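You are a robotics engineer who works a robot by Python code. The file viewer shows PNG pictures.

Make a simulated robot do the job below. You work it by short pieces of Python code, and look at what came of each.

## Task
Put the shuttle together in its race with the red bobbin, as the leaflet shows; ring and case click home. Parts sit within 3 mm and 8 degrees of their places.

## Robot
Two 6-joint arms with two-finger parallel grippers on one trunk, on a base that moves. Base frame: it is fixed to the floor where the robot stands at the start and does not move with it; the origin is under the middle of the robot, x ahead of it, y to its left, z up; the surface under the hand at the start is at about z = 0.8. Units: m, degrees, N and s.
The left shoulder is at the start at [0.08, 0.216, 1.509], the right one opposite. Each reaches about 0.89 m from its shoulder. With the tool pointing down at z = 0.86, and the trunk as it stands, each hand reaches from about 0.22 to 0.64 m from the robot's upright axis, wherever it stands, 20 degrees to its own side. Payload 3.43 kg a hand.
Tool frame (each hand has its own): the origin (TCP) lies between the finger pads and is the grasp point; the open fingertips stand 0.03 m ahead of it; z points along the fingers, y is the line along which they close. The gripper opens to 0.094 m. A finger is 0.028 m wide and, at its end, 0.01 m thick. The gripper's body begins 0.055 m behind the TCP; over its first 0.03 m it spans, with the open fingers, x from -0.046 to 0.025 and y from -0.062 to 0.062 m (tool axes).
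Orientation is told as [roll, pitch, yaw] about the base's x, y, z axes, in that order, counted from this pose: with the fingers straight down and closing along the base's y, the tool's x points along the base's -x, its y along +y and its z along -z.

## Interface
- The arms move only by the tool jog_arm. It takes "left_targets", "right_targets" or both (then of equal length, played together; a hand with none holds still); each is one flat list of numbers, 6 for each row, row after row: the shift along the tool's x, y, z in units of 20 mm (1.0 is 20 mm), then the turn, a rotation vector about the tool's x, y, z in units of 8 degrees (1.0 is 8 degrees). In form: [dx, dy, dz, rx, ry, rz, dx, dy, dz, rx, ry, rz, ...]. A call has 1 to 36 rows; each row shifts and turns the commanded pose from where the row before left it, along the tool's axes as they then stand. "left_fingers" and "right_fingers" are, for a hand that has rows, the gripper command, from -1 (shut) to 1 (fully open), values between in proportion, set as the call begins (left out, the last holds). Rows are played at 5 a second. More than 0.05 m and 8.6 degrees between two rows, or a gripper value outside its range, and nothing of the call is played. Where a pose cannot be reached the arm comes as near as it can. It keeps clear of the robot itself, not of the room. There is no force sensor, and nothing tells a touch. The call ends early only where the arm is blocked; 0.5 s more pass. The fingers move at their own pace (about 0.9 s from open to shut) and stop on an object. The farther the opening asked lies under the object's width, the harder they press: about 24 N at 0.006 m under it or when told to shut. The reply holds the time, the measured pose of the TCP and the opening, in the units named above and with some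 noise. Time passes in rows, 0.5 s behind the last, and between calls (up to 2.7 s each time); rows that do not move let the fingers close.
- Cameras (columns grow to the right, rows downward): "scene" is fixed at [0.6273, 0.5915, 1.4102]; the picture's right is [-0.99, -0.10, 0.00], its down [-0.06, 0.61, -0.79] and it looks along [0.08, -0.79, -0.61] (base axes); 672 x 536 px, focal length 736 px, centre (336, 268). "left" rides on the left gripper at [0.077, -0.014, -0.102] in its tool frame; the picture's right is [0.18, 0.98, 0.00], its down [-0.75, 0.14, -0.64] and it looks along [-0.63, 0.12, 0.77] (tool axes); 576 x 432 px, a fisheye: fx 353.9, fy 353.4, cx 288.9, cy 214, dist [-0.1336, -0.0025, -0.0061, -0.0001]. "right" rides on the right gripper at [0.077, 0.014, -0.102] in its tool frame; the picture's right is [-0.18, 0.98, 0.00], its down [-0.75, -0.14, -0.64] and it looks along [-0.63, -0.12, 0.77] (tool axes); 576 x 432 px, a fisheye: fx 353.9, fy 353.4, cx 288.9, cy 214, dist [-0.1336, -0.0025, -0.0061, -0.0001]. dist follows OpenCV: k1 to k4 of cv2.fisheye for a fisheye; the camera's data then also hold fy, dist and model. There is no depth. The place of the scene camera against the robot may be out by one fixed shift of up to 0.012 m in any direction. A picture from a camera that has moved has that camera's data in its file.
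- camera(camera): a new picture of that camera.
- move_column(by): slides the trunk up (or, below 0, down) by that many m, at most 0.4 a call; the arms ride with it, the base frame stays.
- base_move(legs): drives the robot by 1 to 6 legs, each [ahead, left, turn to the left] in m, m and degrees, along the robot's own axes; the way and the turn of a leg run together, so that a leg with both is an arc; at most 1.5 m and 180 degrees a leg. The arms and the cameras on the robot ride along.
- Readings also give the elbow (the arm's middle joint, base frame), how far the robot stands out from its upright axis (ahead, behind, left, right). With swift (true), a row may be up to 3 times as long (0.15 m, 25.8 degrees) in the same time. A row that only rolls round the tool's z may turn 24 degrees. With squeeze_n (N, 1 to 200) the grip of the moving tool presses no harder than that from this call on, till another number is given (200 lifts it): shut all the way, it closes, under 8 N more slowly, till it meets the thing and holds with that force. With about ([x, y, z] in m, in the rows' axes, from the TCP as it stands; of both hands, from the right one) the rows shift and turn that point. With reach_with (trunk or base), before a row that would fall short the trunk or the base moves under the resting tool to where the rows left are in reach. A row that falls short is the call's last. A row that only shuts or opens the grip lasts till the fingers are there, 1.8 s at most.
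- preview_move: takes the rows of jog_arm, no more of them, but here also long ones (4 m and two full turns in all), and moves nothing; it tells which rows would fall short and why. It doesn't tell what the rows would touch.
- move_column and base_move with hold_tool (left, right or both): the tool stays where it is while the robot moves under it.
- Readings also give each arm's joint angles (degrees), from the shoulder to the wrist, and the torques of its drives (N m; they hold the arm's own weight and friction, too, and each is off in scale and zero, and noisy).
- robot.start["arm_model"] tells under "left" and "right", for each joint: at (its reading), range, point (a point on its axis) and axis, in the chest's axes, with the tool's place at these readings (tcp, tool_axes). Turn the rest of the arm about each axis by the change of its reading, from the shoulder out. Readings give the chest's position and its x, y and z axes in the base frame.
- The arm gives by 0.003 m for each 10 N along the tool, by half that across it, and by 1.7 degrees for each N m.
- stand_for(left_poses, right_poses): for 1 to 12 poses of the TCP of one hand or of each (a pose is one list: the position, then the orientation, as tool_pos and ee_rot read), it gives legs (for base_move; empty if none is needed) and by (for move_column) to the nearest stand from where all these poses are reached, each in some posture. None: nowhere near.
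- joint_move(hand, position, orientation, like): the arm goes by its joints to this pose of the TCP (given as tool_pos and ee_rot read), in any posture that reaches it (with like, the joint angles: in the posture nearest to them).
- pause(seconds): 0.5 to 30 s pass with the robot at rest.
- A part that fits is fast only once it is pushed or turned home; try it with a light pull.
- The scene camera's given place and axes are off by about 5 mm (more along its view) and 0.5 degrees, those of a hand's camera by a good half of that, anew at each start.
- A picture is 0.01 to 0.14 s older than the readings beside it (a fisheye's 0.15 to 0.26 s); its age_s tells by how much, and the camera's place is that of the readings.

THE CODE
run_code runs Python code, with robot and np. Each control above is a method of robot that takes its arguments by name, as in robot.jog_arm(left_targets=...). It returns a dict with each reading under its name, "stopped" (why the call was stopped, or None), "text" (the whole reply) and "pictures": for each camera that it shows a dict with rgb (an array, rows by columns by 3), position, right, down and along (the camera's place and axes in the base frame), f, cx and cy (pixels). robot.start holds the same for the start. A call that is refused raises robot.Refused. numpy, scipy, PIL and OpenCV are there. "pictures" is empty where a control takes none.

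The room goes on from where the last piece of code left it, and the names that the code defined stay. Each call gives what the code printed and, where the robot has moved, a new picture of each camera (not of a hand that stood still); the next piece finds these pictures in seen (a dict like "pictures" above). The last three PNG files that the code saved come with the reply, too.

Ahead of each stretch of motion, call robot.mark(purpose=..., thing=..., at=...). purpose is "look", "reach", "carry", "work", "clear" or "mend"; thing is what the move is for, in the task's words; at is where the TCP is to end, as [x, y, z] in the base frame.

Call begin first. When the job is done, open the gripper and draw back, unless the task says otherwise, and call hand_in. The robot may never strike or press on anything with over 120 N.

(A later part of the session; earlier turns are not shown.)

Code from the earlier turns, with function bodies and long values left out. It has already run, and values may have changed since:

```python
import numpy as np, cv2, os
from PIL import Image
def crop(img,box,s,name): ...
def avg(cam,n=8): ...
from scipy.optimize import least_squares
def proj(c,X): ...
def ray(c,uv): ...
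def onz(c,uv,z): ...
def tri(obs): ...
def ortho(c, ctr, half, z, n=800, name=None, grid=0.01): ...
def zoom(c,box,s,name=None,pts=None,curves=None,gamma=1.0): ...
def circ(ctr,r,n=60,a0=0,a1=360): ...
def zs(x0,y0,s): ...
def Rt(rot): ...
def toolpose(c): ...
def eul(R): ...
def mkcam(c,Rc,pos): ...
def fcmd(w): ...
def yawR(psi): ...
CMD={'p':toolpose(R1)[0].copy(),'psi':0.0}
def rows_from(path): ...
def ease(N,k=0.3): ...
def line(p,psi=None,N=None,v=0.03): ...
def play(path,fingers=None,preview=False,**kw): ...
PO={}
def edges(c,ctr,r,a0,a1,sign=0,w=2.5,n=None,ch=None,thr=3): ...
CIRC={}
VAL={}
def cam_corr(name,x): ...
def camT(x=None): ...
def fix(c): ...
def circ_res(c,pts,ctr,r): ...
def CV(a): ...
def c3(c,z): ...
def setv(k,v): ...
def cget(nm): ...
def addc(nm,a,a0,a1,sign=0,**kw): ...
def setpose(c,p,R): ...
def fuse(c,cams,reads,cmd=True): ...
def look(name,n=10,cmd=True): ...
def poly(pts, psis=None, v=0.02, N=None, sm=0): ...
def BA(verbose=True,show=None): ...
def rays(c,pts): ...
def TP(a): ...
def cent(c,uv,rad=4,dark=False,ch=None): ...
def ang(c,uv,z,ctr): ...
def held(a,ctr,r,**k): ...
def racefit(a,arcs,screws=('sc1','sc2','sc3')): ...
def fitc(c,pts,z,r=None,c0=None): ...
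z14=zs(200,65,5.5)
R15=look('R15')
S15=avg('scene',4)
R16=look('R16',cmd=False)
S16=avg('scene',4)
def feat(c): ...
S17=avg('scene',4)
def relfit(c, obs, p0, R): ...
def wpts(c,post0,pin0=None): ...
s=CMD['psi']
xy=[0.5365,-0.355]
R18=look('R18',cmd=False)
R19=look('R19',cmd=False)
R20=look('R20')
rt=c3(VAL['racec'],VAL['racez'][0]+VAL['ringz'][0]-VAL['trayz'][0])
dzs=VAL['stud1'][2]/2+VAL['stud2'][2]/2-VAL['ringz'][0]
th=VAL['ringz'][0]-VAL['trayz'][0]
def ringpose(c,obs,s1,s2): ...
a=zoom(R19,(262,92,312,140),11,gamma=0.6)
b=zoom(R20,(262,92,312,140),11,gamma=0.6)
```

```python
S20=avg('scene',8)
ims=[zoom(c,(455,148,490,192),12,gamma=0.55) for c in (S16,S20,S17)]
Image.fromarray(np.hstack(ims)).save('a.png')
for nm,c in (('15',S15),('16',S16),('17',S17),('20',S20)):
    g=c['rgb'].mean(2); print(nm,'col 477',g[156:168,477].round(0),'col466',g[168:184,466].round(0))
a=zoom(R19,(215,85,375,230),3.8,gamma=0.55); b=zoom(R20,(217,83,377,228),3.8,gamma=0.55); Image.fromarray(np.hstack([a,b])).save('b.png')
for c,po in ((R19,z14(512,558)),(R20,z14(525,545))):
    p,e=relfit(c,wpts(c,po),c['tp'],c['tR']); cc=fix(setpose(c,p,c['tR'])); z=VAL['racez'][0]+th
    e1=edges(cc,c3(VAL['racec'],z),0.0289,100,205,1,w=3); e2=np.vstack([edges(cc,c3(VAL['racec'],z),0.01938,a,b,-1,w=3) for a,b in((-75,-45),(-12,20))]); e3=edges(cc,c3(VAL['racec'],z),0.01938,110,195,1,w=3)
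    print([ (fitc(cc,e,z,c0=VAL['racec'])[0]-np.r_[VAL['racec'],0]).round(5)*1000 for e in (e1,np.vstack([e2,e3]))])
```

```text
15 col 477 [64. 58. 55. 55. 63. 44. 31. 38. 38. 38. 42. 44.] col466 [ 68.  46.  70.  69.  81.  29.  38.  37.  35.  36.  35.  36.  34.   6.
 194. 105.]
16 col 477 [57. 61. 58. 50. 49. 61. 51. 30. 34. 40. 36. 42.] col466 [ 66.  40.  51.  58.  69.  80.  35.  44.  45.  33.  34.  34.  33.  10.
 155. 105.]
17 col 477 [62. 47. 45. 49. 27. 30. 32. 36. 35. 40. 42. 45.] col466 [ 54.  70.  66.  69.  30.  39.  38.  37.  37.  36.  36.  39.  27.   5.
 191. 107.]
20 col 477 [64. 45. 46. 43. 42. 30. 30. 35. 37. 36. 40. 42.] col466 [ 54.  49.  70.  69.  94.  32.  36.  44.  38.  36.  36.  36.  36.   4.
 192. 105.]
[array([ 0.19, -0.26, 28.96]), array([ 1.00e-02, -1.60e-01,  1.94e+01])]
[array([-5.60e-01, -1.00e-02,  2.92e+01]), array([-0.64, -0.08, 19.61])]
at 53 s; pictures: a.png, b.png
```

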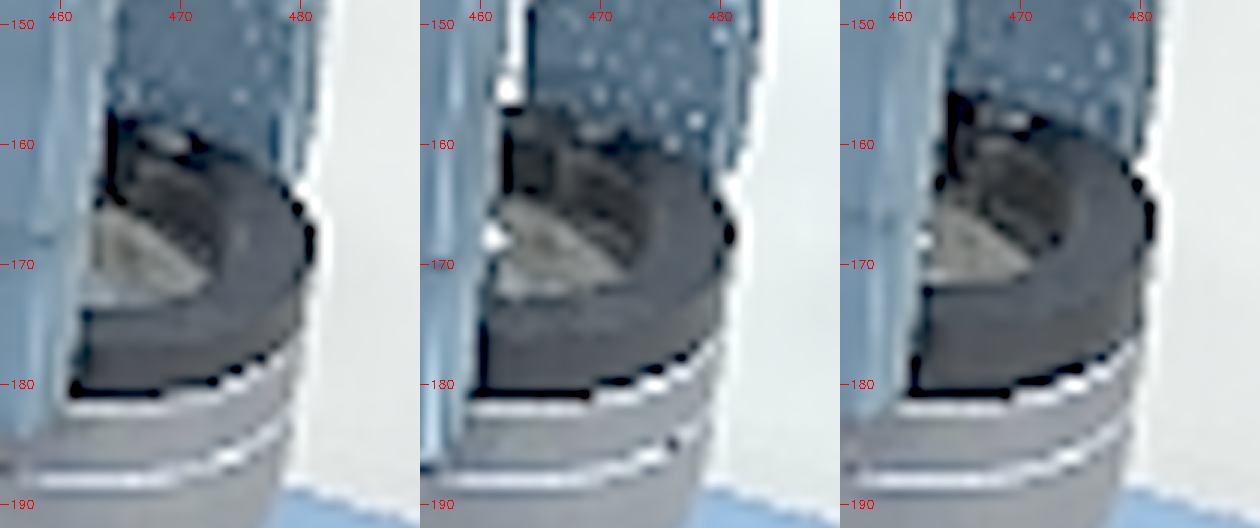

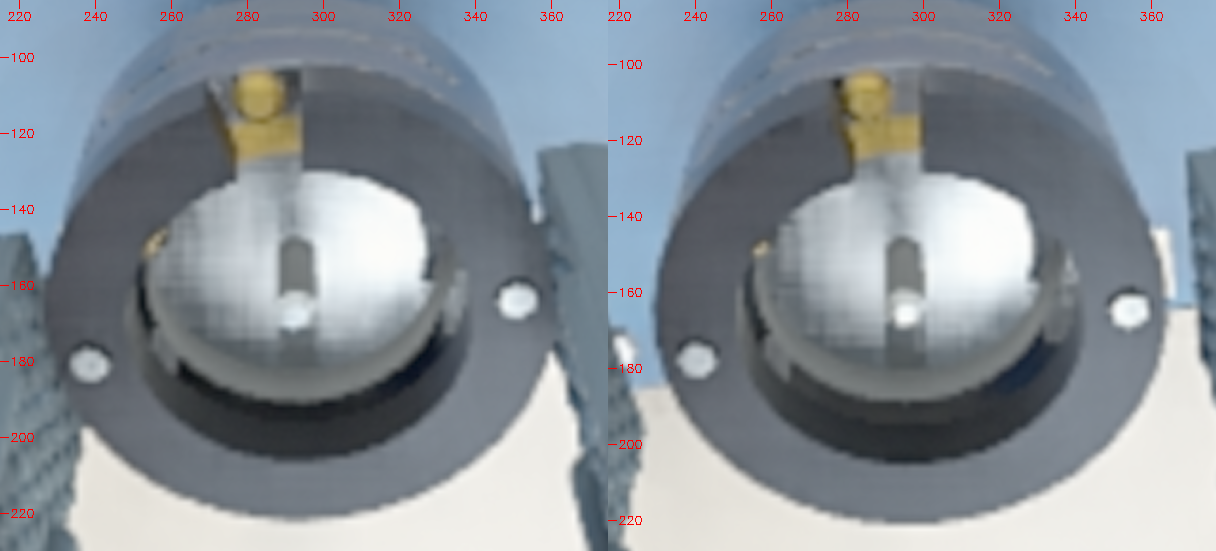

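```python
robot.mark(purpose='mend',thing='ring',at=[0.536,-0.356,0.909])
s=CMD['psi']; xy=[0.5359,-0.3555]
r=play([(np.array([*xy,z]),s) for z in (0.906,0.912,0.9155)])
robot.mark(purpose='work',thing='ring',at=[0.536,-0.356,0.909])
r=play([(np.array([*xy,z]),s) for z in (0.9155,0.9155,0.9155,0.9145,0.912,0.909,0.906,0.903,0.900,0.897,0.8945,0.8935)],fingers=fcmd(0.040))
R21=look('R21',cmd=False)
zoom(CV('R21'),(200,65,390,235),5.5,'a.png',gamma=0.6)
S21=avg('scene',4)
Image.fromarray(np.hstack([zoom(c,(435,140,490,195),10,gamma=0.55) for c in (S20,S21)])).save('b.png')
```

```text
t 54.1 stopped None cmd [ 0.5359 -0.3555  0.9155] -207.5 read [0.5367, -0.3567, 0.9149] [0.1, 0.1, 152.5] open 0.0678
  j [55.3, 12.0, 0.0, 91.7, 0.0, -103.6, 152.2] tq [-0.03, 13.69, -1.24, 5.5, -0.06, -0.25, -0.03] trunk [-0.76, 0.08]
t 57.4 stopped None cmd [ 0.5359 -0.3555  0.8935] -207.5 read [0.5359, -0.3585, 0.9109] [0.0, 0.0, 152.5] open 0.0398
  j [55.5, 12.5, 0.0, 89.4, 0.0, -102.0, 152.1] tq [0.19, 0.83, -0.94, -4.95, 0.02, 1.15, -0.07] trunk [-0.76, 0.08]
 reads mean [ 0.5359 -0.3567  0.9109] minus cmd [ 0.  -1.2 17.4]
 pose [ 0.5359 -0.3567  0.9109] [-5.000e-02  7.000e-02  1.525e+02]
 open 0.0398 tq [-0.01, 0.87, -0.84, -3.97, 0.09, 1.0, -0.08]
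at 58 s; pictures: scene, right, left, a.png, b.png
```

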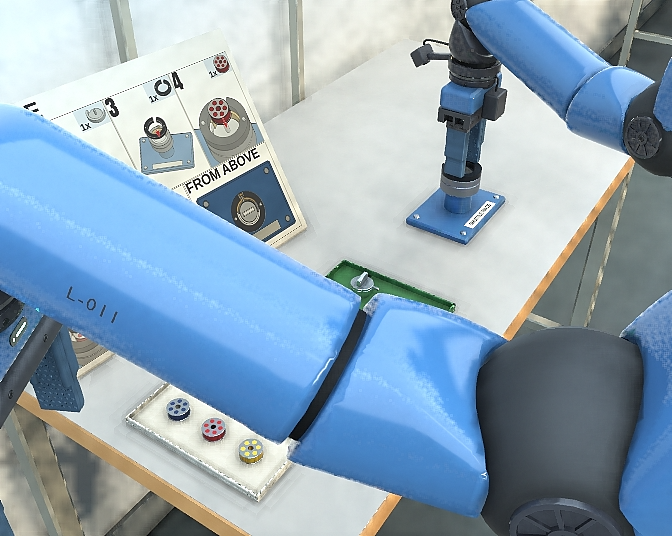

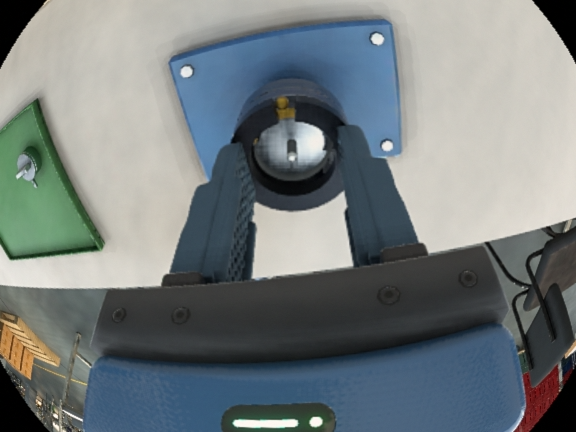

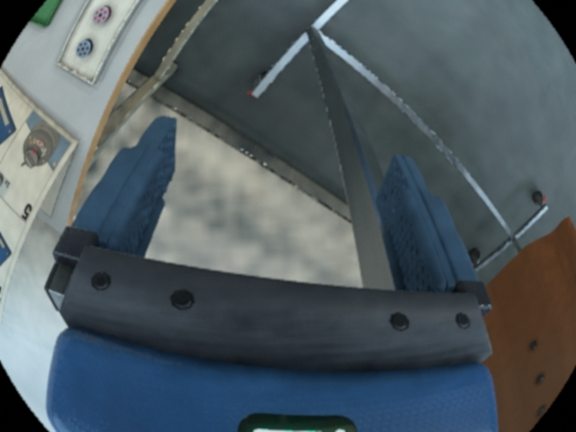

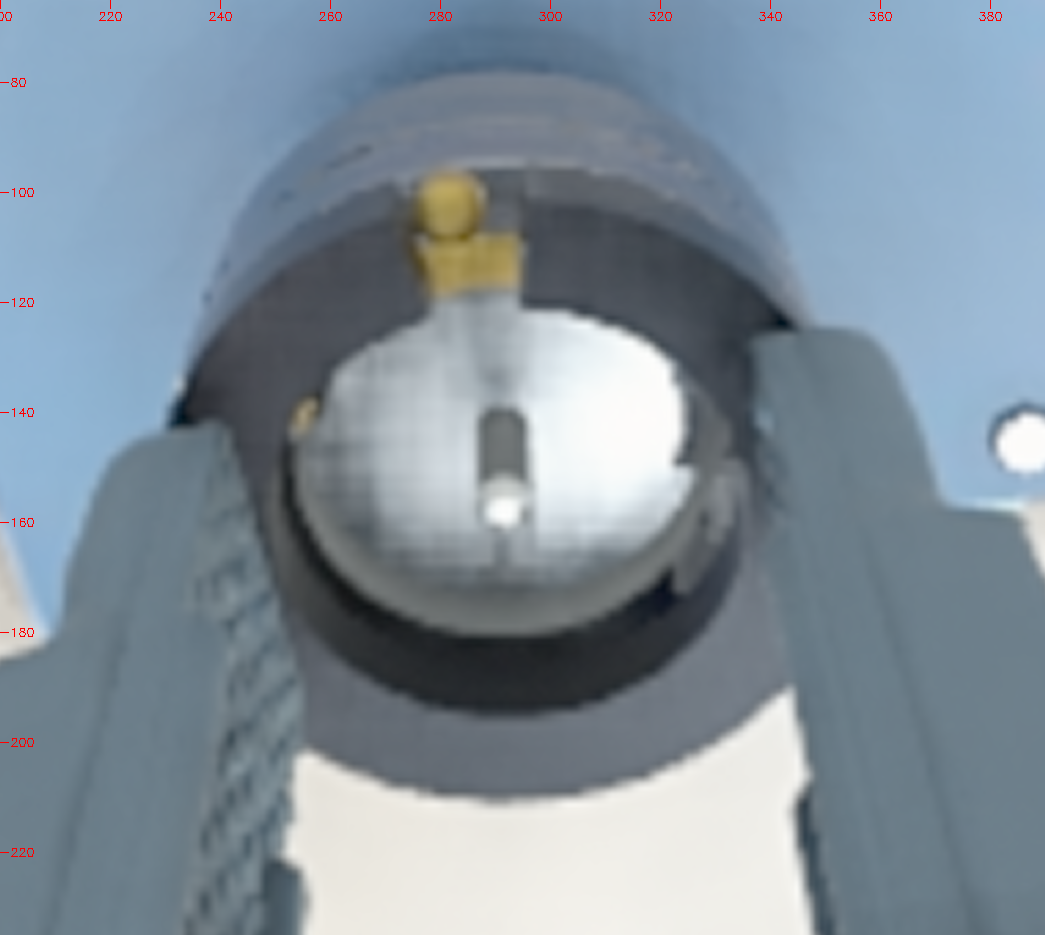

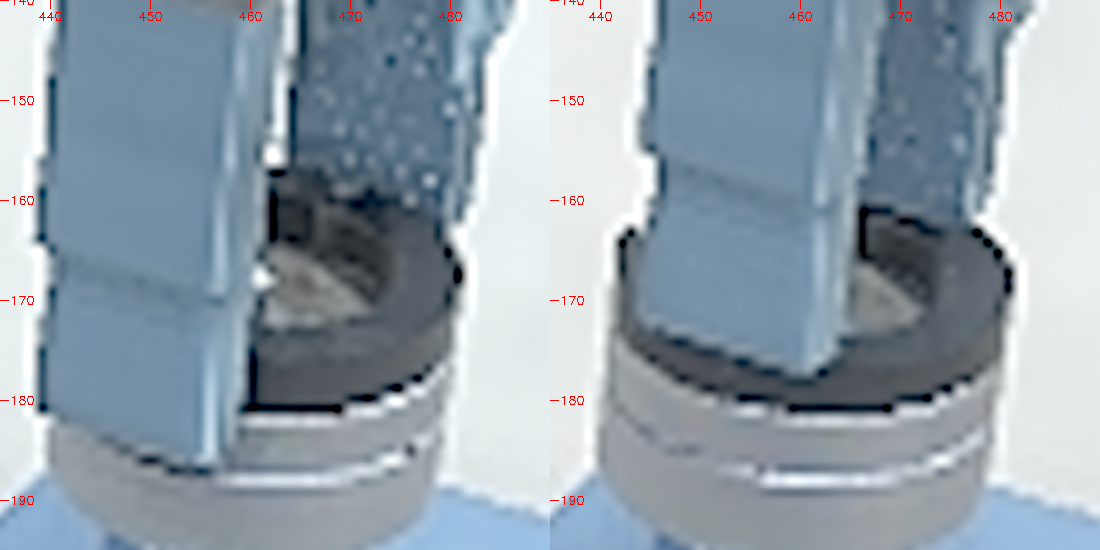

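```python
def ringfit(c,obs,arcs=((100,205,'o',1),(-75,-45,'i',-1),(-12,20,'i',-1),(110,195,'i',1))):
    p,e=relfit(c,obs,c['tp'],c['tR']); cc=fix(setpose(c,p,c['tR'])); z=VAL['racez'][0]+th
    E=[(edges(cc,c3(VAL['racec'],z),0.0289 if k=='o' else 0.01938,a,b,sg,w=3),k) for a,b,k,sg in arcs]
    def f(v,fixxy=False):
        c_=VAL['racec'] if fixxy else v[1:3]
        return np.concatenate([np.linalg.norm(np.array([onz(cc,q,v[0])[:2] for q in pts])-c_,axis=1)-(0.02896 if k=='o' else 0.0194) for pts,k in E])
    s=least_squares(f,np.r_[z,VAL['racec']],x_scale=0.001); s2=least_squares(lambda v:f(v,True),[z],x_scale=0.001)
    print('hand',p.round(4),e,'free: dz,dx,dy',((s.x-np.r_[z,VAL['racec']])*1000).round(2),'centred: dz',((s2.x-z)*1000).round(2))
arcs=((115,190,'o',1),(-75,-45,'i',-1),(-12,20,'i',-1),(115,190,'i',1))
def wp2(c,po):
    cc=fix(c); o=[(VAL[k],cent(c,cent(c,proj(cc,VAL[k]),9),6)) for k in ('sc3','sc4')]; return o+[(VAL['post3'],po)]
for c,po in ((R15,z14(510,539)),(R16,z14(513,548)),(R18,z14(512,558)),(R19,z14(512,558)),(R20,z14(525,545)),(R21,z14(504,502))):
    ringfit(c,wp2(c,po),arcs)
for nm,c in (('16',S16),('20',S20),('21',S21)):
    g=c['rgb'].mean(2); print(nm,'col466',g[168:184,466].round(0),'col468',g[168:184,468].round(0))
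```

```text
hand [ 0.5363 -0.3563  0.9039] [ 0.2 -0.1 -0.3 -0.3  0.1  0.3] free: dz,dx,dy [ 1.36 -0.24 -0.27] centred: dz [1.45]
hand [ 0.5363 -0.3559  0.9022] [ 0.3 -0.3 -0.3 -0.3  0.   0.4] free: dz,dx,dy [-0.06 -0.12 -0.08] centred: dz [0.03]
hand [ 0.5364 -0.3561  0.9012] [ 0.1 -0.2 -0.3 -0.2  0.2  0.3] free: dz,dx,dy [-0.28 -0.1  -0.13] centred: dz [-0.25]
hand [ 0.5364 -0.356   0.9011] [-0.  -0.1 -0.4 -0.2  0.3  0.2] free: dz,dx,dy [-0.42 -0.18 -0.03] centred: dz [-0.25]
hand [ 0.5366 -0.355   0.9023] [ 0.1 -0.1 -0.1 -0.1 -0.   0.2] free: dz,dx,dy [ 1.18  0.02 -0.49] centred: dz [0.85]
hand [ 0.536  -0.3567  0.91  ] [ 0.1 -0.1  0.1  0.1 -0.2  0. ] free: dz,dx,dy [ 0.38 -0.05 -0.33] centred: dz [0.21]
16 col466 [ 66.  40.  51.  58.  69.  80.  35.  44.  45.  33.  34.  34.  33.  10.
 155. 105.] col468 [ 90.  78.  68.  90.  68.  62.  39.  46.  47.  36.  35.  35.  30.   7.
 169. 103.]
20 col466 [ 54.  49.  70.  69.  94.  32.  36.  44.  38.  36.  36.  36.  36.   4.
 192. 105.] col468 [ 86.  71.  80.  80.  52.  40.  37.  49.  34.  37.  37.  37.  39.   1.
 171. 108.]
21 col466 [ 73.  64.  72.  77.  78.  67.  33.  41.  40.  35.  35.  35.  34.  12.
 157. 109.] col468 [ 87.  77.  60.  80.  80.  63.  38.  43.  44.  37.  34.  37.  34.  12.
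 176. 108.]
at 58 s; pictures: none, as the robot has not moved
```

```python
r=play([(np.array([*xy,z]),s) for z in (0.897,0.903,0.909,0.913,0.915)])
R22=look('R22')
S22=avg('scene',4)
zoom(CV('R22'),(200,65,390,235),5.5,'a.png',gamma=0.6)
po=cent(R22,proj(CV('R22'),VAL['post3']),4); print(po,proj(CV('R22'),VAL['post3']))
ringfit(R22,wp2(R22,(po[0],po[1]-0.8)),arcs)
g=S22['rgb'].mean(2); print('col466',g[168:184,466].round(0),'col468',g[168:184,468].round(0))
Image.fromarray(np.hstack([zoom(c,(435,140,490,195),10,gamma=0.55) for c in (S21,S22)])).save('b.png')
```

```text
t 59.4 stopped None cmd [ 0.5359 -0.3555  0.915 ] -207.5 read [0.5374, -0.3564, 0.9156] [-0.1, -0.1, 152.5] open 0.0398
  j [55.3, 12.1, 0.0, 91.4, 0.0, -103.6, 152.1] tq [0.28, 13.46, -0.93, 6.13, -0.07, -0.28, 0.0] trunk [-0.76, 0.08]
 reads mean [ 0.5371 -0.3561  0.9152] minus cmd [ 1.2 -0.6  0.2]
 pose [ 0.5367 -0.3559  0.9151] [-4.0000e-02 -1.0000e-01  1.5251e+02]
 open 0.0398 tq [0.62, 13.25, -0.86, 5.81, -0.07, -0.17, -0.08]
(np.float64(292.9113216873599), np.float64(152.209823888437)) [293.57739197 150.76844575]
hand [ 0.5368 -0.3564  0.9152] [-0.   0.2  0.1 -0.1 -0.1 -0.1] free: dz,dx,dy [-0.19 -0.2  -0.21] centred: dz [-0.09]
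col466 [ 78.  71.  57.  66.  72.  61.  44.  46.  66.  35.  33.  34.  34.  11.
 157. 107.] col468 [ 86.  76.  64.  82.  63.  56.  54.  51.  60.  38.  34.  36.  31.   8.
 165. 106.]
at 60 s; pictures: scene, right, left, a.png, b.png
```

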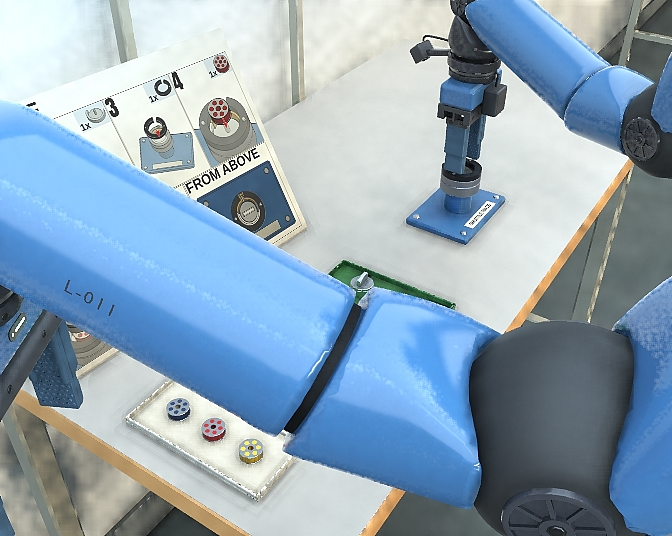

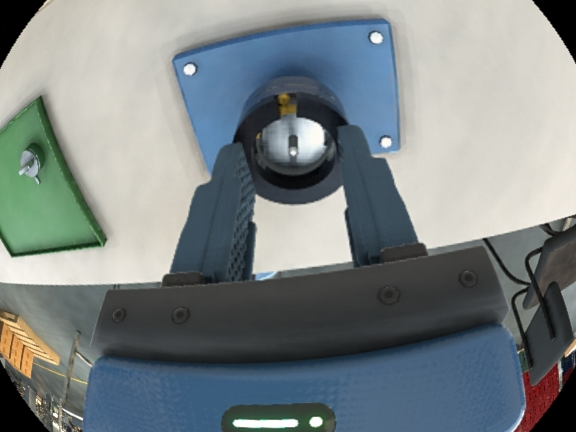

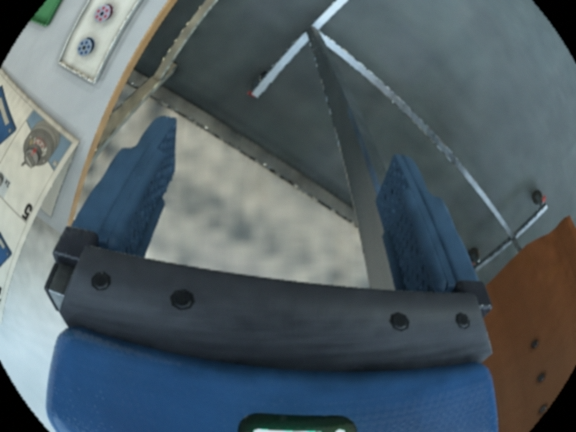

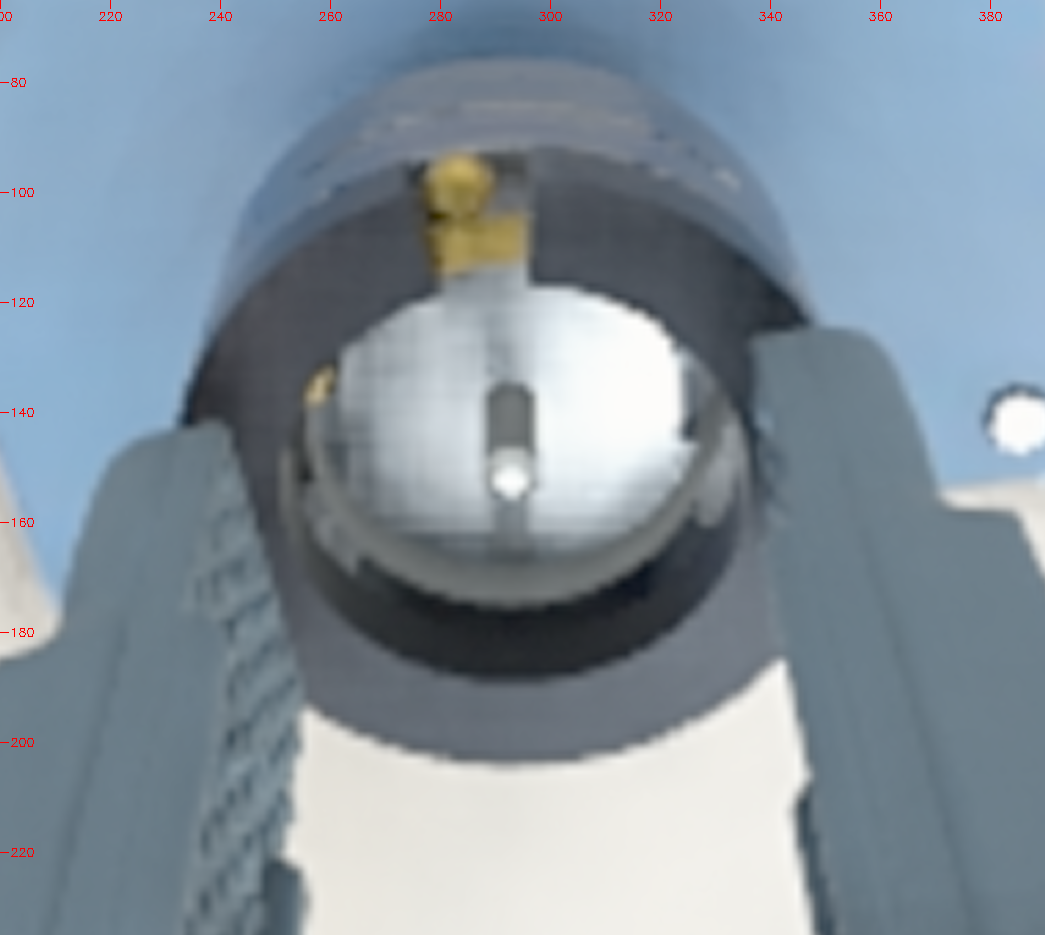

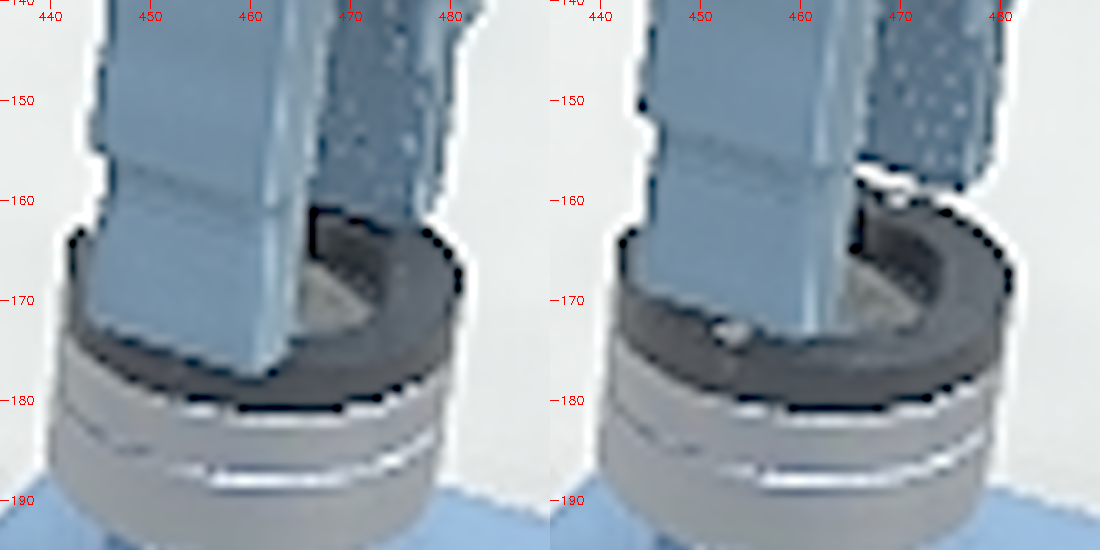

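```python
robot.mark(purpose='work',thing='ring',at=[0.536,-0.356,0.906])
r=play([(np.array([*xy,z]),s) for z in (0.915,0.915,0.915,0.9148,0.9135,0.910,0.9072,0.906)],fingers=fcmd(0.066))
r=play([(np.array([*xy,0.906]),s)],fingers=-1,squeeze_n=12)
R23=look('R23')
po=cent(R23,proj(CV('R23'),VAL['post3']),4); ringfit(R23,wp2(R23,(po[0],po[1]-0.8)),arcs)
r=play([(np.array([*xy,z]),s) for z in (0.9068,0.9076)])
R24=look('R24',cmd=False)
po=cent(R24,proj(CV('R23'),VAL['post3']),4); ringfit(R24,wp2(R24,(po[0],po[1]-0.8)),arcs)
Image.fromarray(np.hstack([zoom(c,(215,85,375,230),3.8,gamma=0.55) for c in (R23,R24)])).save('a.png')
```

```text
t 62.4 stopped None cmd [ 0.5359 -0.3555  0.906 ] -207.5 read [0.5366, -0.3568, 0.9062] [0.0, -0.1, 152.5] open 0.0659
  j [55.4, 11.8, 0.0, 90.2, -0.1, -102.1, 152.1] tq [0.88, 12.95, -0.75, 5.98, -0.05, -0.11, -0.1] trunk [-0.76, 0.08]
t 63.7 stopped None cmd [ 0.5359 -0.3555  0.906 ] -207.5 read [0.5369, -0.3567, 0.9058] [0.0, -0.2, 152.5] open 0.0573
  j [55.4, 11.9, 0.0, 90.1, -0.1, -102.1, 152.1] tq [0.32, 14.77, -0.9, 6.47, -0.01, -0.02, -0.04] trunk [-0.76, 0.08]
 reads mean [ 0.5365 -0.3562  0.9057] minus cmd [ 0.6 -0.7 -0.3]
 pose [ 0.5363 -0.356   0.9058] [ 4.0000e-02 -1.5000e-01  1.5253e+02]
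 open 0.0573 tq [1.67, 15.15, -1.04, 6.96, -0.33, -0.1, -0.09]
hand [ 0.5359 -0.3556  0.9053] [-0.   0.2  0.  -0.1  0.  -0.1] free: dz,dx,dy [-0.54 -0.34 -0.08] centred: dz [-0.21]
t 64.7 stopped None cmd [ 0.5359 -0.3555  0.9076] -207.5 read [0.5369, -0.3567, 0.9059] [0.0, -0.2, 152.5] open 0.0573
  j [55.4, 11.8, 0.0, 90.3, 0.0, -102.2, 152.1] tq [0.34, 17.35, -1.04, 7.92, -0.27, -0.06, -0.04] trunk [-0.76, 0.08]
 reads mean [ 0.5366 -0.3562  0.9059] minus cmd [ 0.7 -0.7 -1.7]
 pose [ 0.5366 -0.3562  0.9059] [ 4.0000e-02 -2.3000e-01  1.5254e+02]
 open 0.0571 tq [0.85, 17.14, -0.66, 8.28, -0.29, 0.08, -0.08]
hand [ 0.536  -0.3556  0.9054] [-0.2  0.2 -0.1 -0.1  0.2 -0.1] free: dz,dx,dy [-0.29 -0.08 -0.06] centred: dz [-0.24]
at 65 s; pictures: scene, right, a.png
```

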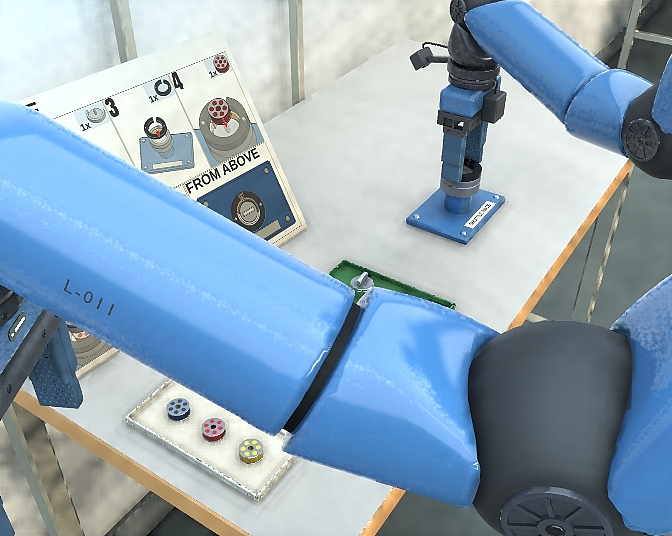

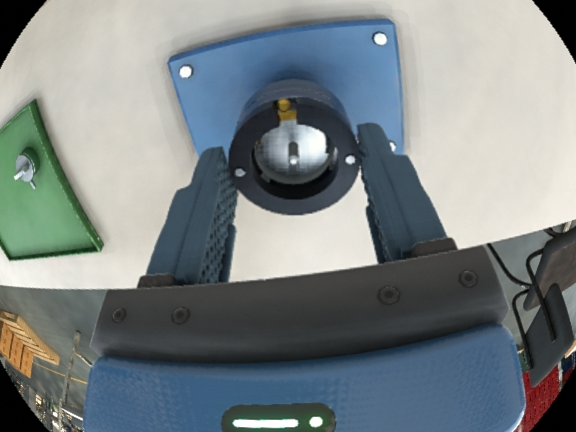

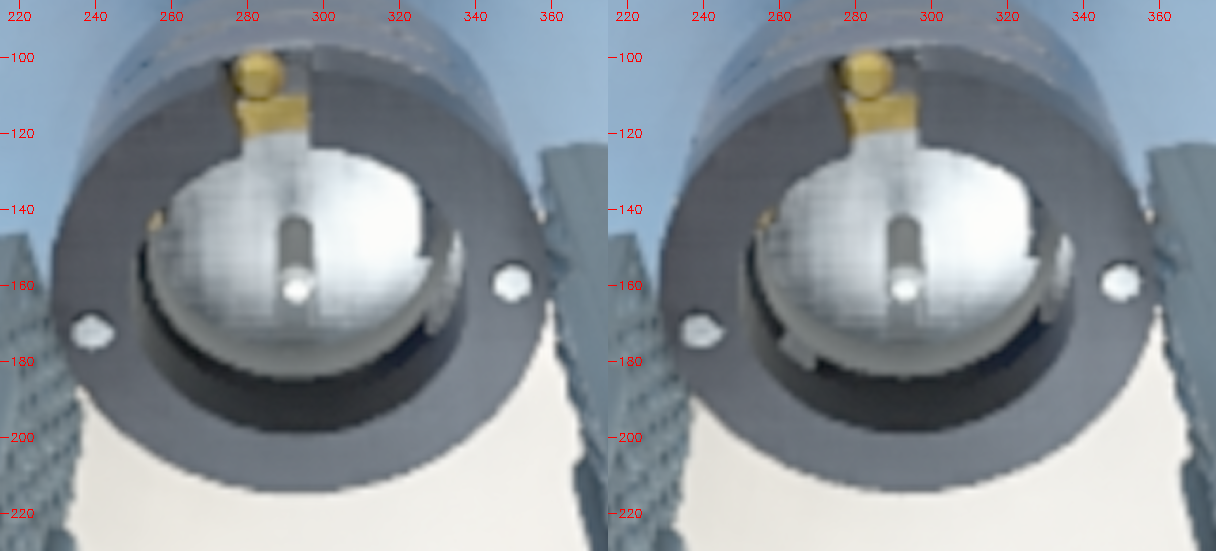

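```python
robot.mark(purpose='clear',thing='ring',at=[0.536,-0.356,0.92])
r=play([(np.array([*xy,0.9051]),s)])
r=play([(np.array([*xy,0.9051]),s)],fingers=fcmd(0.066))
R25=look('R25')
po=cent(R25,proj(CV('R25'),VAL['post3']),4); ringfit(R25,wp2(R25,(po[0],po[1]-0.8)),arcs)
ringpose(R25,wp2(R25,(po[0],po[1]-0.8)),(241,173),(351,161))
```

```text
t 65.7 stopped None cmd [ 0.5359 -0.3555  0.9051] -207.5 read [0.5369, -0.3567, 0.9062] [0.0, 0.0, 152.5] open 0.0571
  j [55.5, 11.8, 0.0, 90.1, 0.0, -102.0, 152.0] tq [1.78, 14.25, -0.83, 6.3, -0.36, -0.09, -0.09] trunk [-0.76, 0.08]
t 67.2 stopped None cmd [ 0.5359 -0.3555  0.9051] -207.5 read [0.5348, -0.3577, 0.9056] [0.0, 0.0, 152.5] open 0.066
  j [55.5, 11.8, 0.0, 90.1, 0.0, -101.9, 152.0] tq [-0.11, 12.6, -0.7, 5.97, -0.09, -0.11, -0.01] trunk [-0.76, 0.08]
 reads mean [ 0.5353 -0.3562  0.9053] minus cmd [-0.6 -0.7  0.2]
 pose [ 0.5355 -0.356   0.9052] [-3.0000e-02 -2.0000e-02  1.5256e+02]
 open 0.066 tq [0.47, 13.61, -0.83, 5.92, -0.06, -0.2, -0.01]
hand [ 0.5353 -0.355   0.9046] [-0.3  0.1 -0.   0.1  0.2 -0.2] free: dz,dx,dy [-0.19 -0.03 -0.15] centred: dz [-0.26]
hand [ 0.5353 -0.355   0.9046] [-0.3  0.1 -0.   0.1  0.2 -0.2] studs ctr [-0.1 -0.2] edge ctr [ 0.1 -0.3] dir -29.9 0.0483
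at 68 s; pictures: scene, right
```

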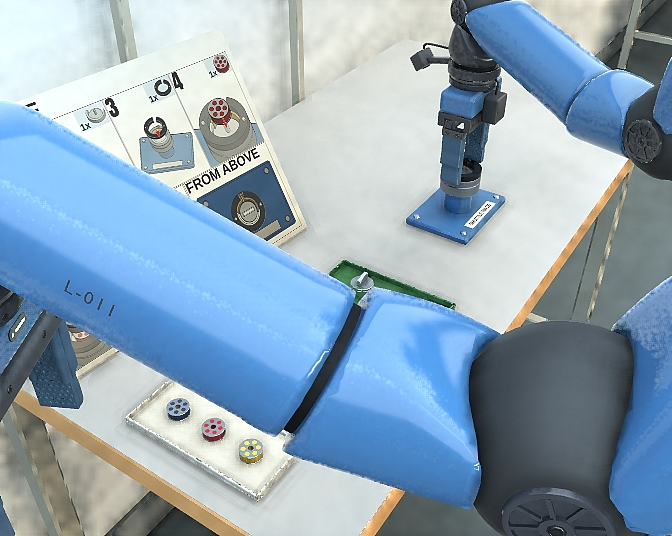

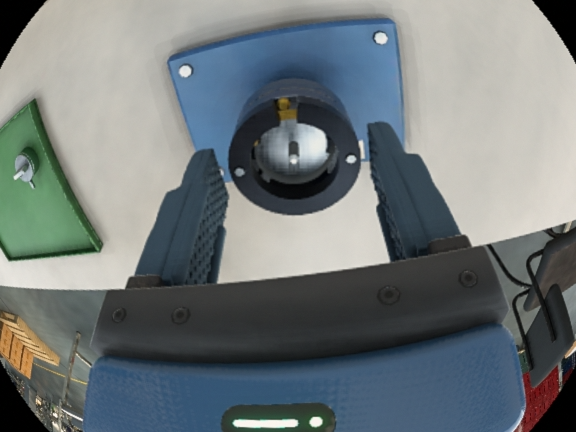

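```python
robot.mark(purpose='reach',thing='red bobbin',at=[0.798,0.102,0.84])
p0=CMD['p'].copy(); g=np.array([0.7982,0.1028,0.866])
path=poly([p0+[0,0,0.018],p0+[0.010,0.018,0.031],[0.66,-0.13,0.93],[0.785,0.08,0.892],g],[-207,-204,-178,-153,-150],v=0.045)
print(len(path)); play(path,preview=True)
r=play(path)
R26=look('R26')
zoom(CV('R26'),(215,50,385,230),5.5,'a.png',curves=[circ(VAL[k],0.013) for k in ('red','blue','yel')])
```

```text
15
every row is in reach
t 71.2 stopped None cmd [0.7982 0.1028 0.866 ] -150.0 read [0.7986, 0.1007, 0.8665] [0.2, -0.1, -150.2] open 0.066
  j [-11.8, 27.8, 0.0, 59.0, -0.1, -86.8, 162.0] tq [1.14, 17.61, -0.86, 5.93, 0.04, -0.16, -0.09] trunk [-0.76, 0.08]
 reads mean [0.7986 0.1018 0.8654] minus cmd [ 0.4 -1.  -0.6]
 pose [0.7984 0.1021 0.8656] [ 1.9000e-01 -1.0000e-02 -1.5021e+02]
 open 0.066 tq [0.73, 17.66, -0.77, 6.04, -0.09, -0.23, -0.06]
at 72 s; pictures: scene, right, a.png
```

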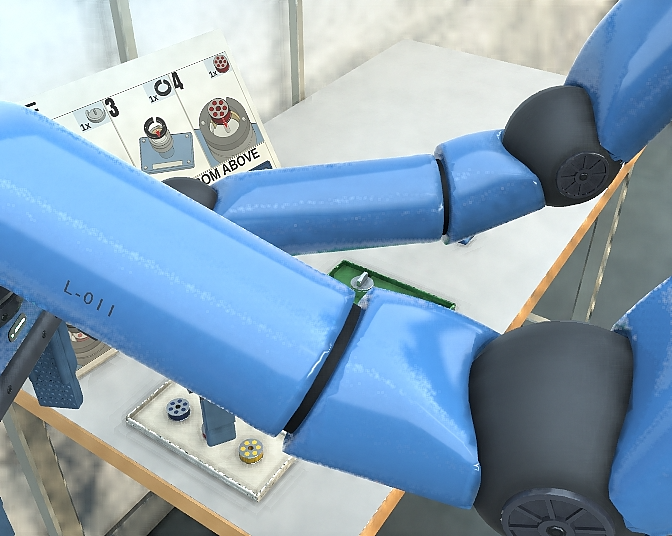

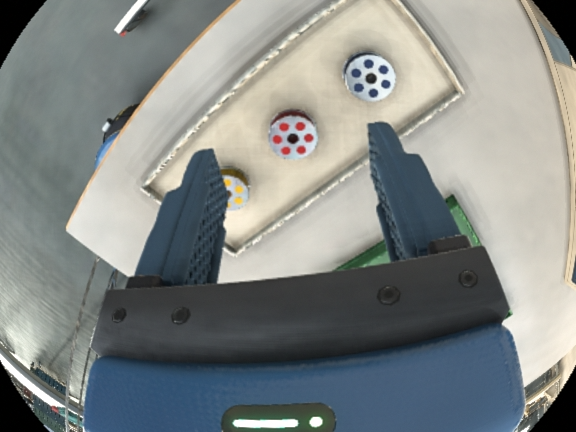

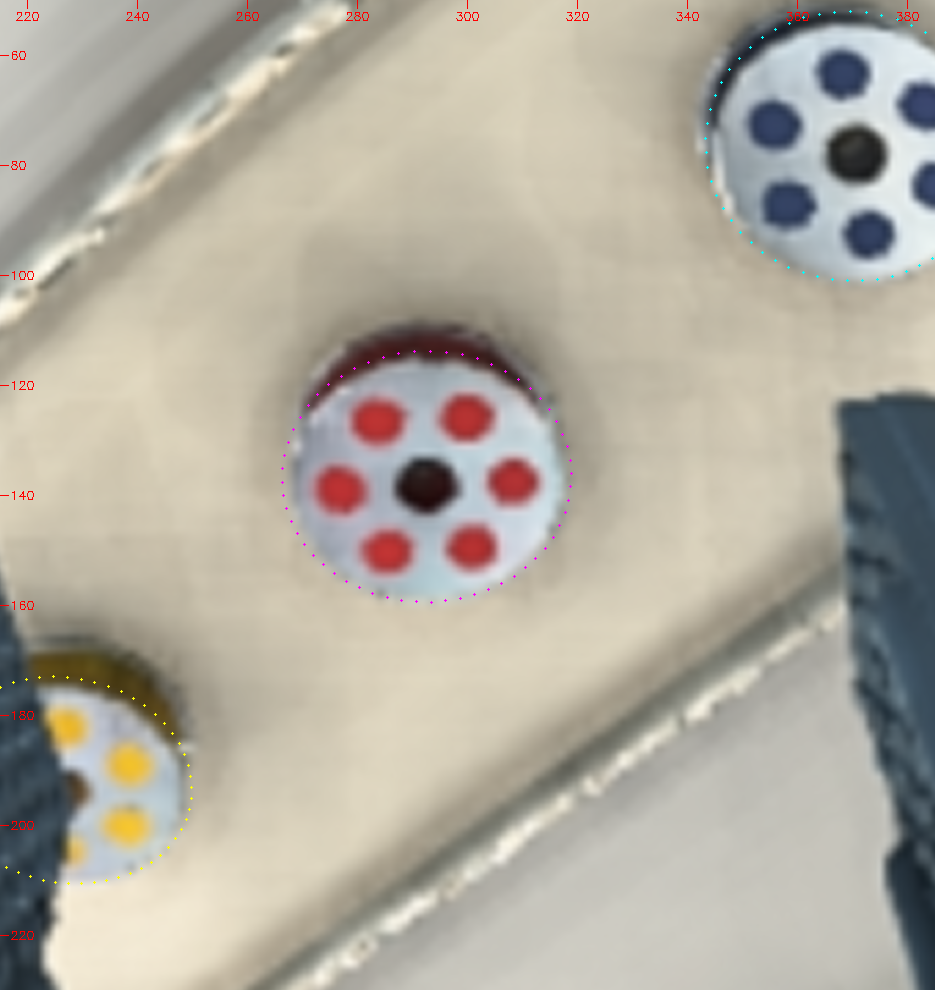

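```python
def dots(c,q,rad):
    img=np.asarray(c['rgb'],float); red=img[...,0]-img[...,1]
    from scipy import ndimage as ni
    x0,y0=int(q[0]-rad),int(q[1]-rad); sub=red[y0:y0+2*rad,x0:x0+2*rad]
    lab,nn=ni.label(sub>0.55*np.percentile(sub,99)); out=[]
    for i in range(1,nn+1):
        m=lab==i
        if m.sum()<4: continue
        m2=ni.binary_dilation(m); w=np.clip(sub,0,None)*m2; Y,X=np.mgrid[:sub.shape[0],:sub.shape[1]]
        out.append((x0+(w*X).sum()/w.sum(),y0+(w*Y).sum()/w.sum(),m.sum()))
    return np.array(out)
PO['red']['R26']=cent(R26,(292.5,138),7,True,ch=[1,0,0]); PO['blue']['R26']=cent(R26,(370.8,78),7,True); print(PO['red']['R26'])
D26=dots(R26,(292.5,138),25); print(D26.round(1))
setv('bobR',0.0123); setv('bobz0',0.803); CIRC.update({'bob':('red','red','bobR'),'bobb':('red','bobz0','bobR')})
BA(False)
addc('bob','R26',-30,90,-1,w=2.5,ch=[0,1,0]); addc('bob','R26',130,290,1,w=2.5,ch=[1,0,-1],thr=1); addc('bob','S',190,340,1,w=1.5); addc('bob','S',50,140,-1,w=1.5,ch=[0,1,0]); addc('bobb','S',50,130,1,w=1.5)
sd=BA(show=['camR','red','blue','bobR','bobz0','vR26','racez','trayz'])
p,R=TP('R26'); print('p-cmd',((p-CMD['p'])*1000).round(2),(R.T@(VAL['red']-p)*1000).round(2))
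Xs=np.array([onz(CV('R26'),d[:2],VAL['red'][2]) for d in D26 if 30<d[2]<90]); print(Xs.mean(0),np.linalg.norm(Xs-Xs.mean(0),axis=1))
cur=[circ(*cget('bob')),circ(*cget('bobb')),circ(VAL['red'],0.0028)]
Image.fromarray(np.hstack([zoom(CV('R26'),(260,102,325,167),9,curves=cur),zoom(CV('S'),(196,412,228.5,444.5),18,curves=cur)])).save('a.png')
```

```text
(np.float64(292.309411335049), np.float64(138.2601430257939))
[[283.6 126.7  52. ]
 [299.8 126.   49. ]
 [308.2 137.5  42. ]
 [276.8 139.   51. ]
 [300.9 149.5  41. ]
 [285.4 150.2  47. ]]
  big post R1 [-0.4 -1. ]
  big pin R10 [ 0.9 -0.2]
  fing 0.094 1 -1 [-0.3 -1.6]
  circ raceo R0 7 0.2 0.52
  circ racei R10 20 0.12 0.65
  circ ringb R12 8 -0.27 0.69
cost 137.4 2088
camR [ 2.77 -2.11 -0.03 -1.74 -2.14 -4.07] +- [0.38 0.25 0.76 1.14 1.75 1.28]
red [798.36 102.23 812.59] +- [0.41 0.38 0.89]
blue [842.38  79.05 812.61] +- [0.45 0.44 0.98]
bobR [12.47] +- [0.06]
bobz0 [804.66] +- [0.93]
vR26 [ 0.28  0.19 -0.1   0.07 -0.05  0.01] +- [0.41 0.36 0.46 1.   1.   1.  ]
racez [870.64] +- [0.78]
trayz [802.98] +- [0.79]
p-cmd [ 0.52 -0.46 -0.52] [-0.36 -0.26 52.89]
[0.79814447 0.10217404 0.81258761] [0.00782354 0.00776147 0.00779411 0.00775269 0.00777616 0.00779963]
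at 72 s; pictures: a.png
```

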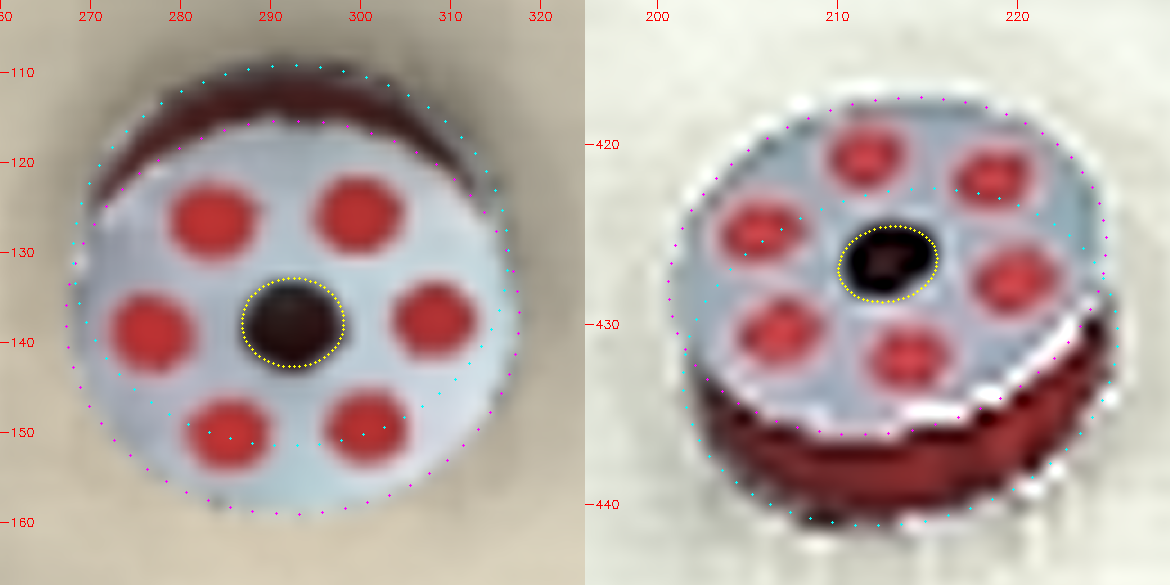

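```python
s=CMD['psi']; xy=[0.7978,0.1028]
r=play([(np.array([*xy,z]),s) for z in (0.865,0.863,0.860,0.856,0.852,0.847,0.843,0.8408)],fingers=fcmd(0.036))
R27=look('R27')
q=proj(CV('R27'),VAL['red']); D27=dots(R27,q,29); print(q,D27.round(1))
zoom(CV('R27'),(215,90,385,230),5.5,'a.png',curves=[circ(*cget('bob'))])
```

```text
t 73.7 stopped None cmd [0.7978 0.1028 0.8408] -150.0 read [0.7985, 0.1014, 0.8407] [0.1, -0.2, -150.2] open 0.0361
  j [-11.9, 28.8, 0.0, 52.7, -0.1, -81.6, 162.1] tq [0.9, 17.65, -0.94, 6.04, -0.06, -0.21, -0.09] trunk [-0.76, 0.08]
 reads mean [0.7979 0.1023 0.8405] minus cmd [ 0.1 -0.5 -0.3]
 pose [0.7978 0.1025 0.8406] [ 5.000e-02 -1.500e-01 -1.502e+02]
 open 0.0361 tq [0.5, 17.63, -0.75, 5.82, -0.13, -0.21, -0.07]
[294.44707973 162.26271133] [[303.8 148.1  68. ]
 [285.3 149.   75. ]
 [313.2 161.3  51. ]
 [277.3 162.9  58. ]
 [304.9 174.6  57. ]
 [287.1 175.3  57. ]]
at 74 s; pictures: scene, right, a.png
```

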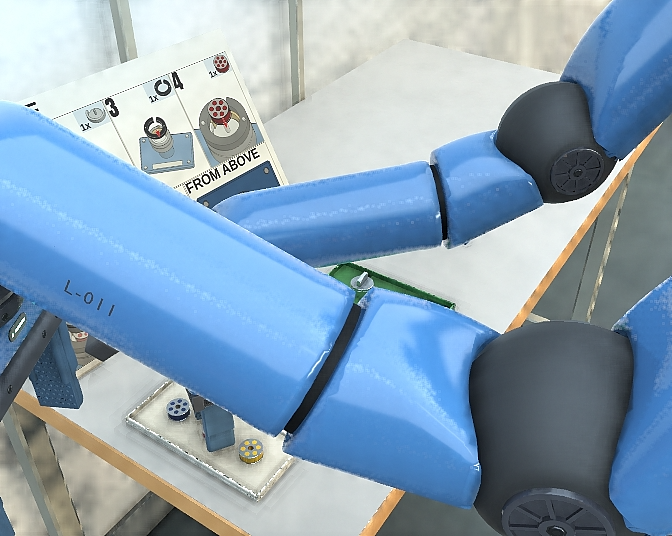

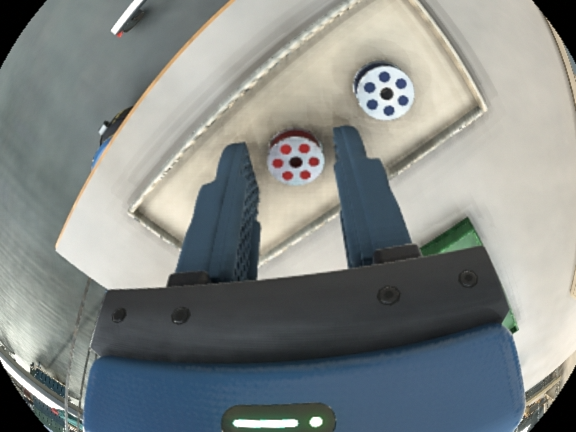

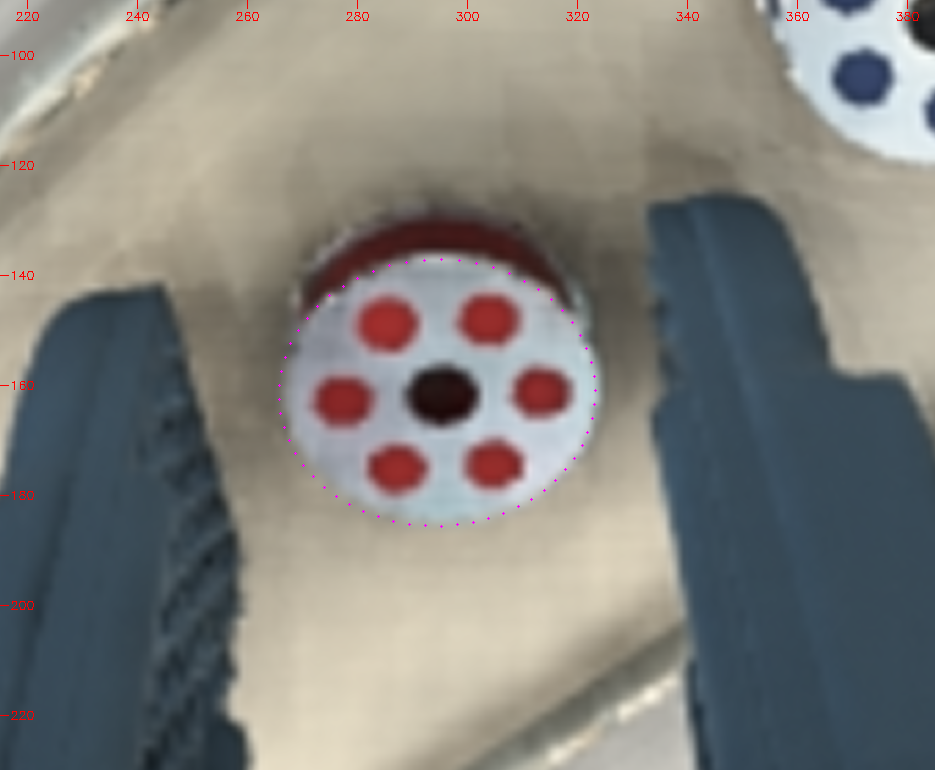

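```python
r=play([(CMD['p'].copy(),CMD['psi'])],fingers=-1,squeeze_n=12)
R28=look('R28')
D28=dots(R28,q,29); print(D28.round(1))
PO['red']['R27']=cent(R27,(295.3,162),7,True,ch=[1,0,0]); PO['blue']['R27']=cent(R27,(386.5,93.5),7,True)
def ringpts(c,D,z): X=np.array([onz(c,d[:2],z) for d in D]); return X.mean(0),np.linalg.norm(X-X.mean(0),axis=1).mean()
sd=BA(show=['red','vR27','vR26'])
print(ringpts(CV('R26'),D26,VAL['red'][2]),ringpts(CV('R27'),D27,VAL['red'][2]))
p,R=TP('R27'); bT=R.T@(VAL['red']-p); print((bT*1000).round(2))
print(ringpts(camT(),D27,bT[2]),ringpts(camT(),D28,bT[2]))
zoom(CV('R28'),(215,90,385,230),5.5,'a.png')
```

```text
t 75.3 stopped None cmd [0.7978 0.1028 0.8408] -150.0 read [0.7983, 0.1019, 0.8408] [0.0, -0.2, -150.1] open 0.0237
  j [-11.9, 28.9, 0.0, 52.7, -0.1, -81.7, 162.1] tq [0.16, 17.54, -1.07, 6.04, -0.1, -0.3, -0.05] trunk [-0.76, 0.08]
 reads mean [0.7976 0.1032 0.8404] minus cmd [-0.2  0.4 -0.4]
 pose [0.7977 0.1031 0.8406] [   0.     -0.22 -150.14]
 open 0.0236 tq [0.24, 17.31, -0.63, 5.43, -0.05, -0.22, -0.14]
[[283.3 150.3  67. ]
 [301.6 149.3  61. ]
 [311.8 162.3  43. ]
 [276.  164.3  55. ]
 [303.5 175.5  55. ]
 [286.  176.5  55. ]]
  big post R1 [-0.4 -1. ]
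  big pin R10 [ 0.9 -0.2]
  fing 0.094 1 -1 [-0.3 -1.7]
  circ raceo R0 7 0.2 0.52
  circ racei R10 20 0.12 0.65
  circ ringb R12 8 -0.27 0.69
cost 137.8 2116
red [798.46 102.14 812.54] +- [0.37 0.33 0.87]
vR27 [-0.22  0.17 -0.02  0.01  0.01 -0.02] +- [0.36 0.32 0.44 1.   1.   0.99]
vR26 [ 0.41  0.12 -0.09  0.06 -0.07  0.03] +- [0.36 0.31 0.44 1.   1.   0.99]
(array([0.79824178, 0.10209103, 0.81253852]), np.float64(0.007786802428396584)) (array([0.79837093, 0.10209963, 0.81253852]), np.float64(0.007827697253374632))
[ 0.55  0.83 28.08]
(array([0.00045916, 0.00082767, 0.02807514]), np.float64(0.007821791915519233)) (array([-2.30276729e-05,  5.69315349e-05,  2.80751429e-02]), np.float64(0.0077907266874686736))
at 76 s; pictures: scene, right, a.png
```

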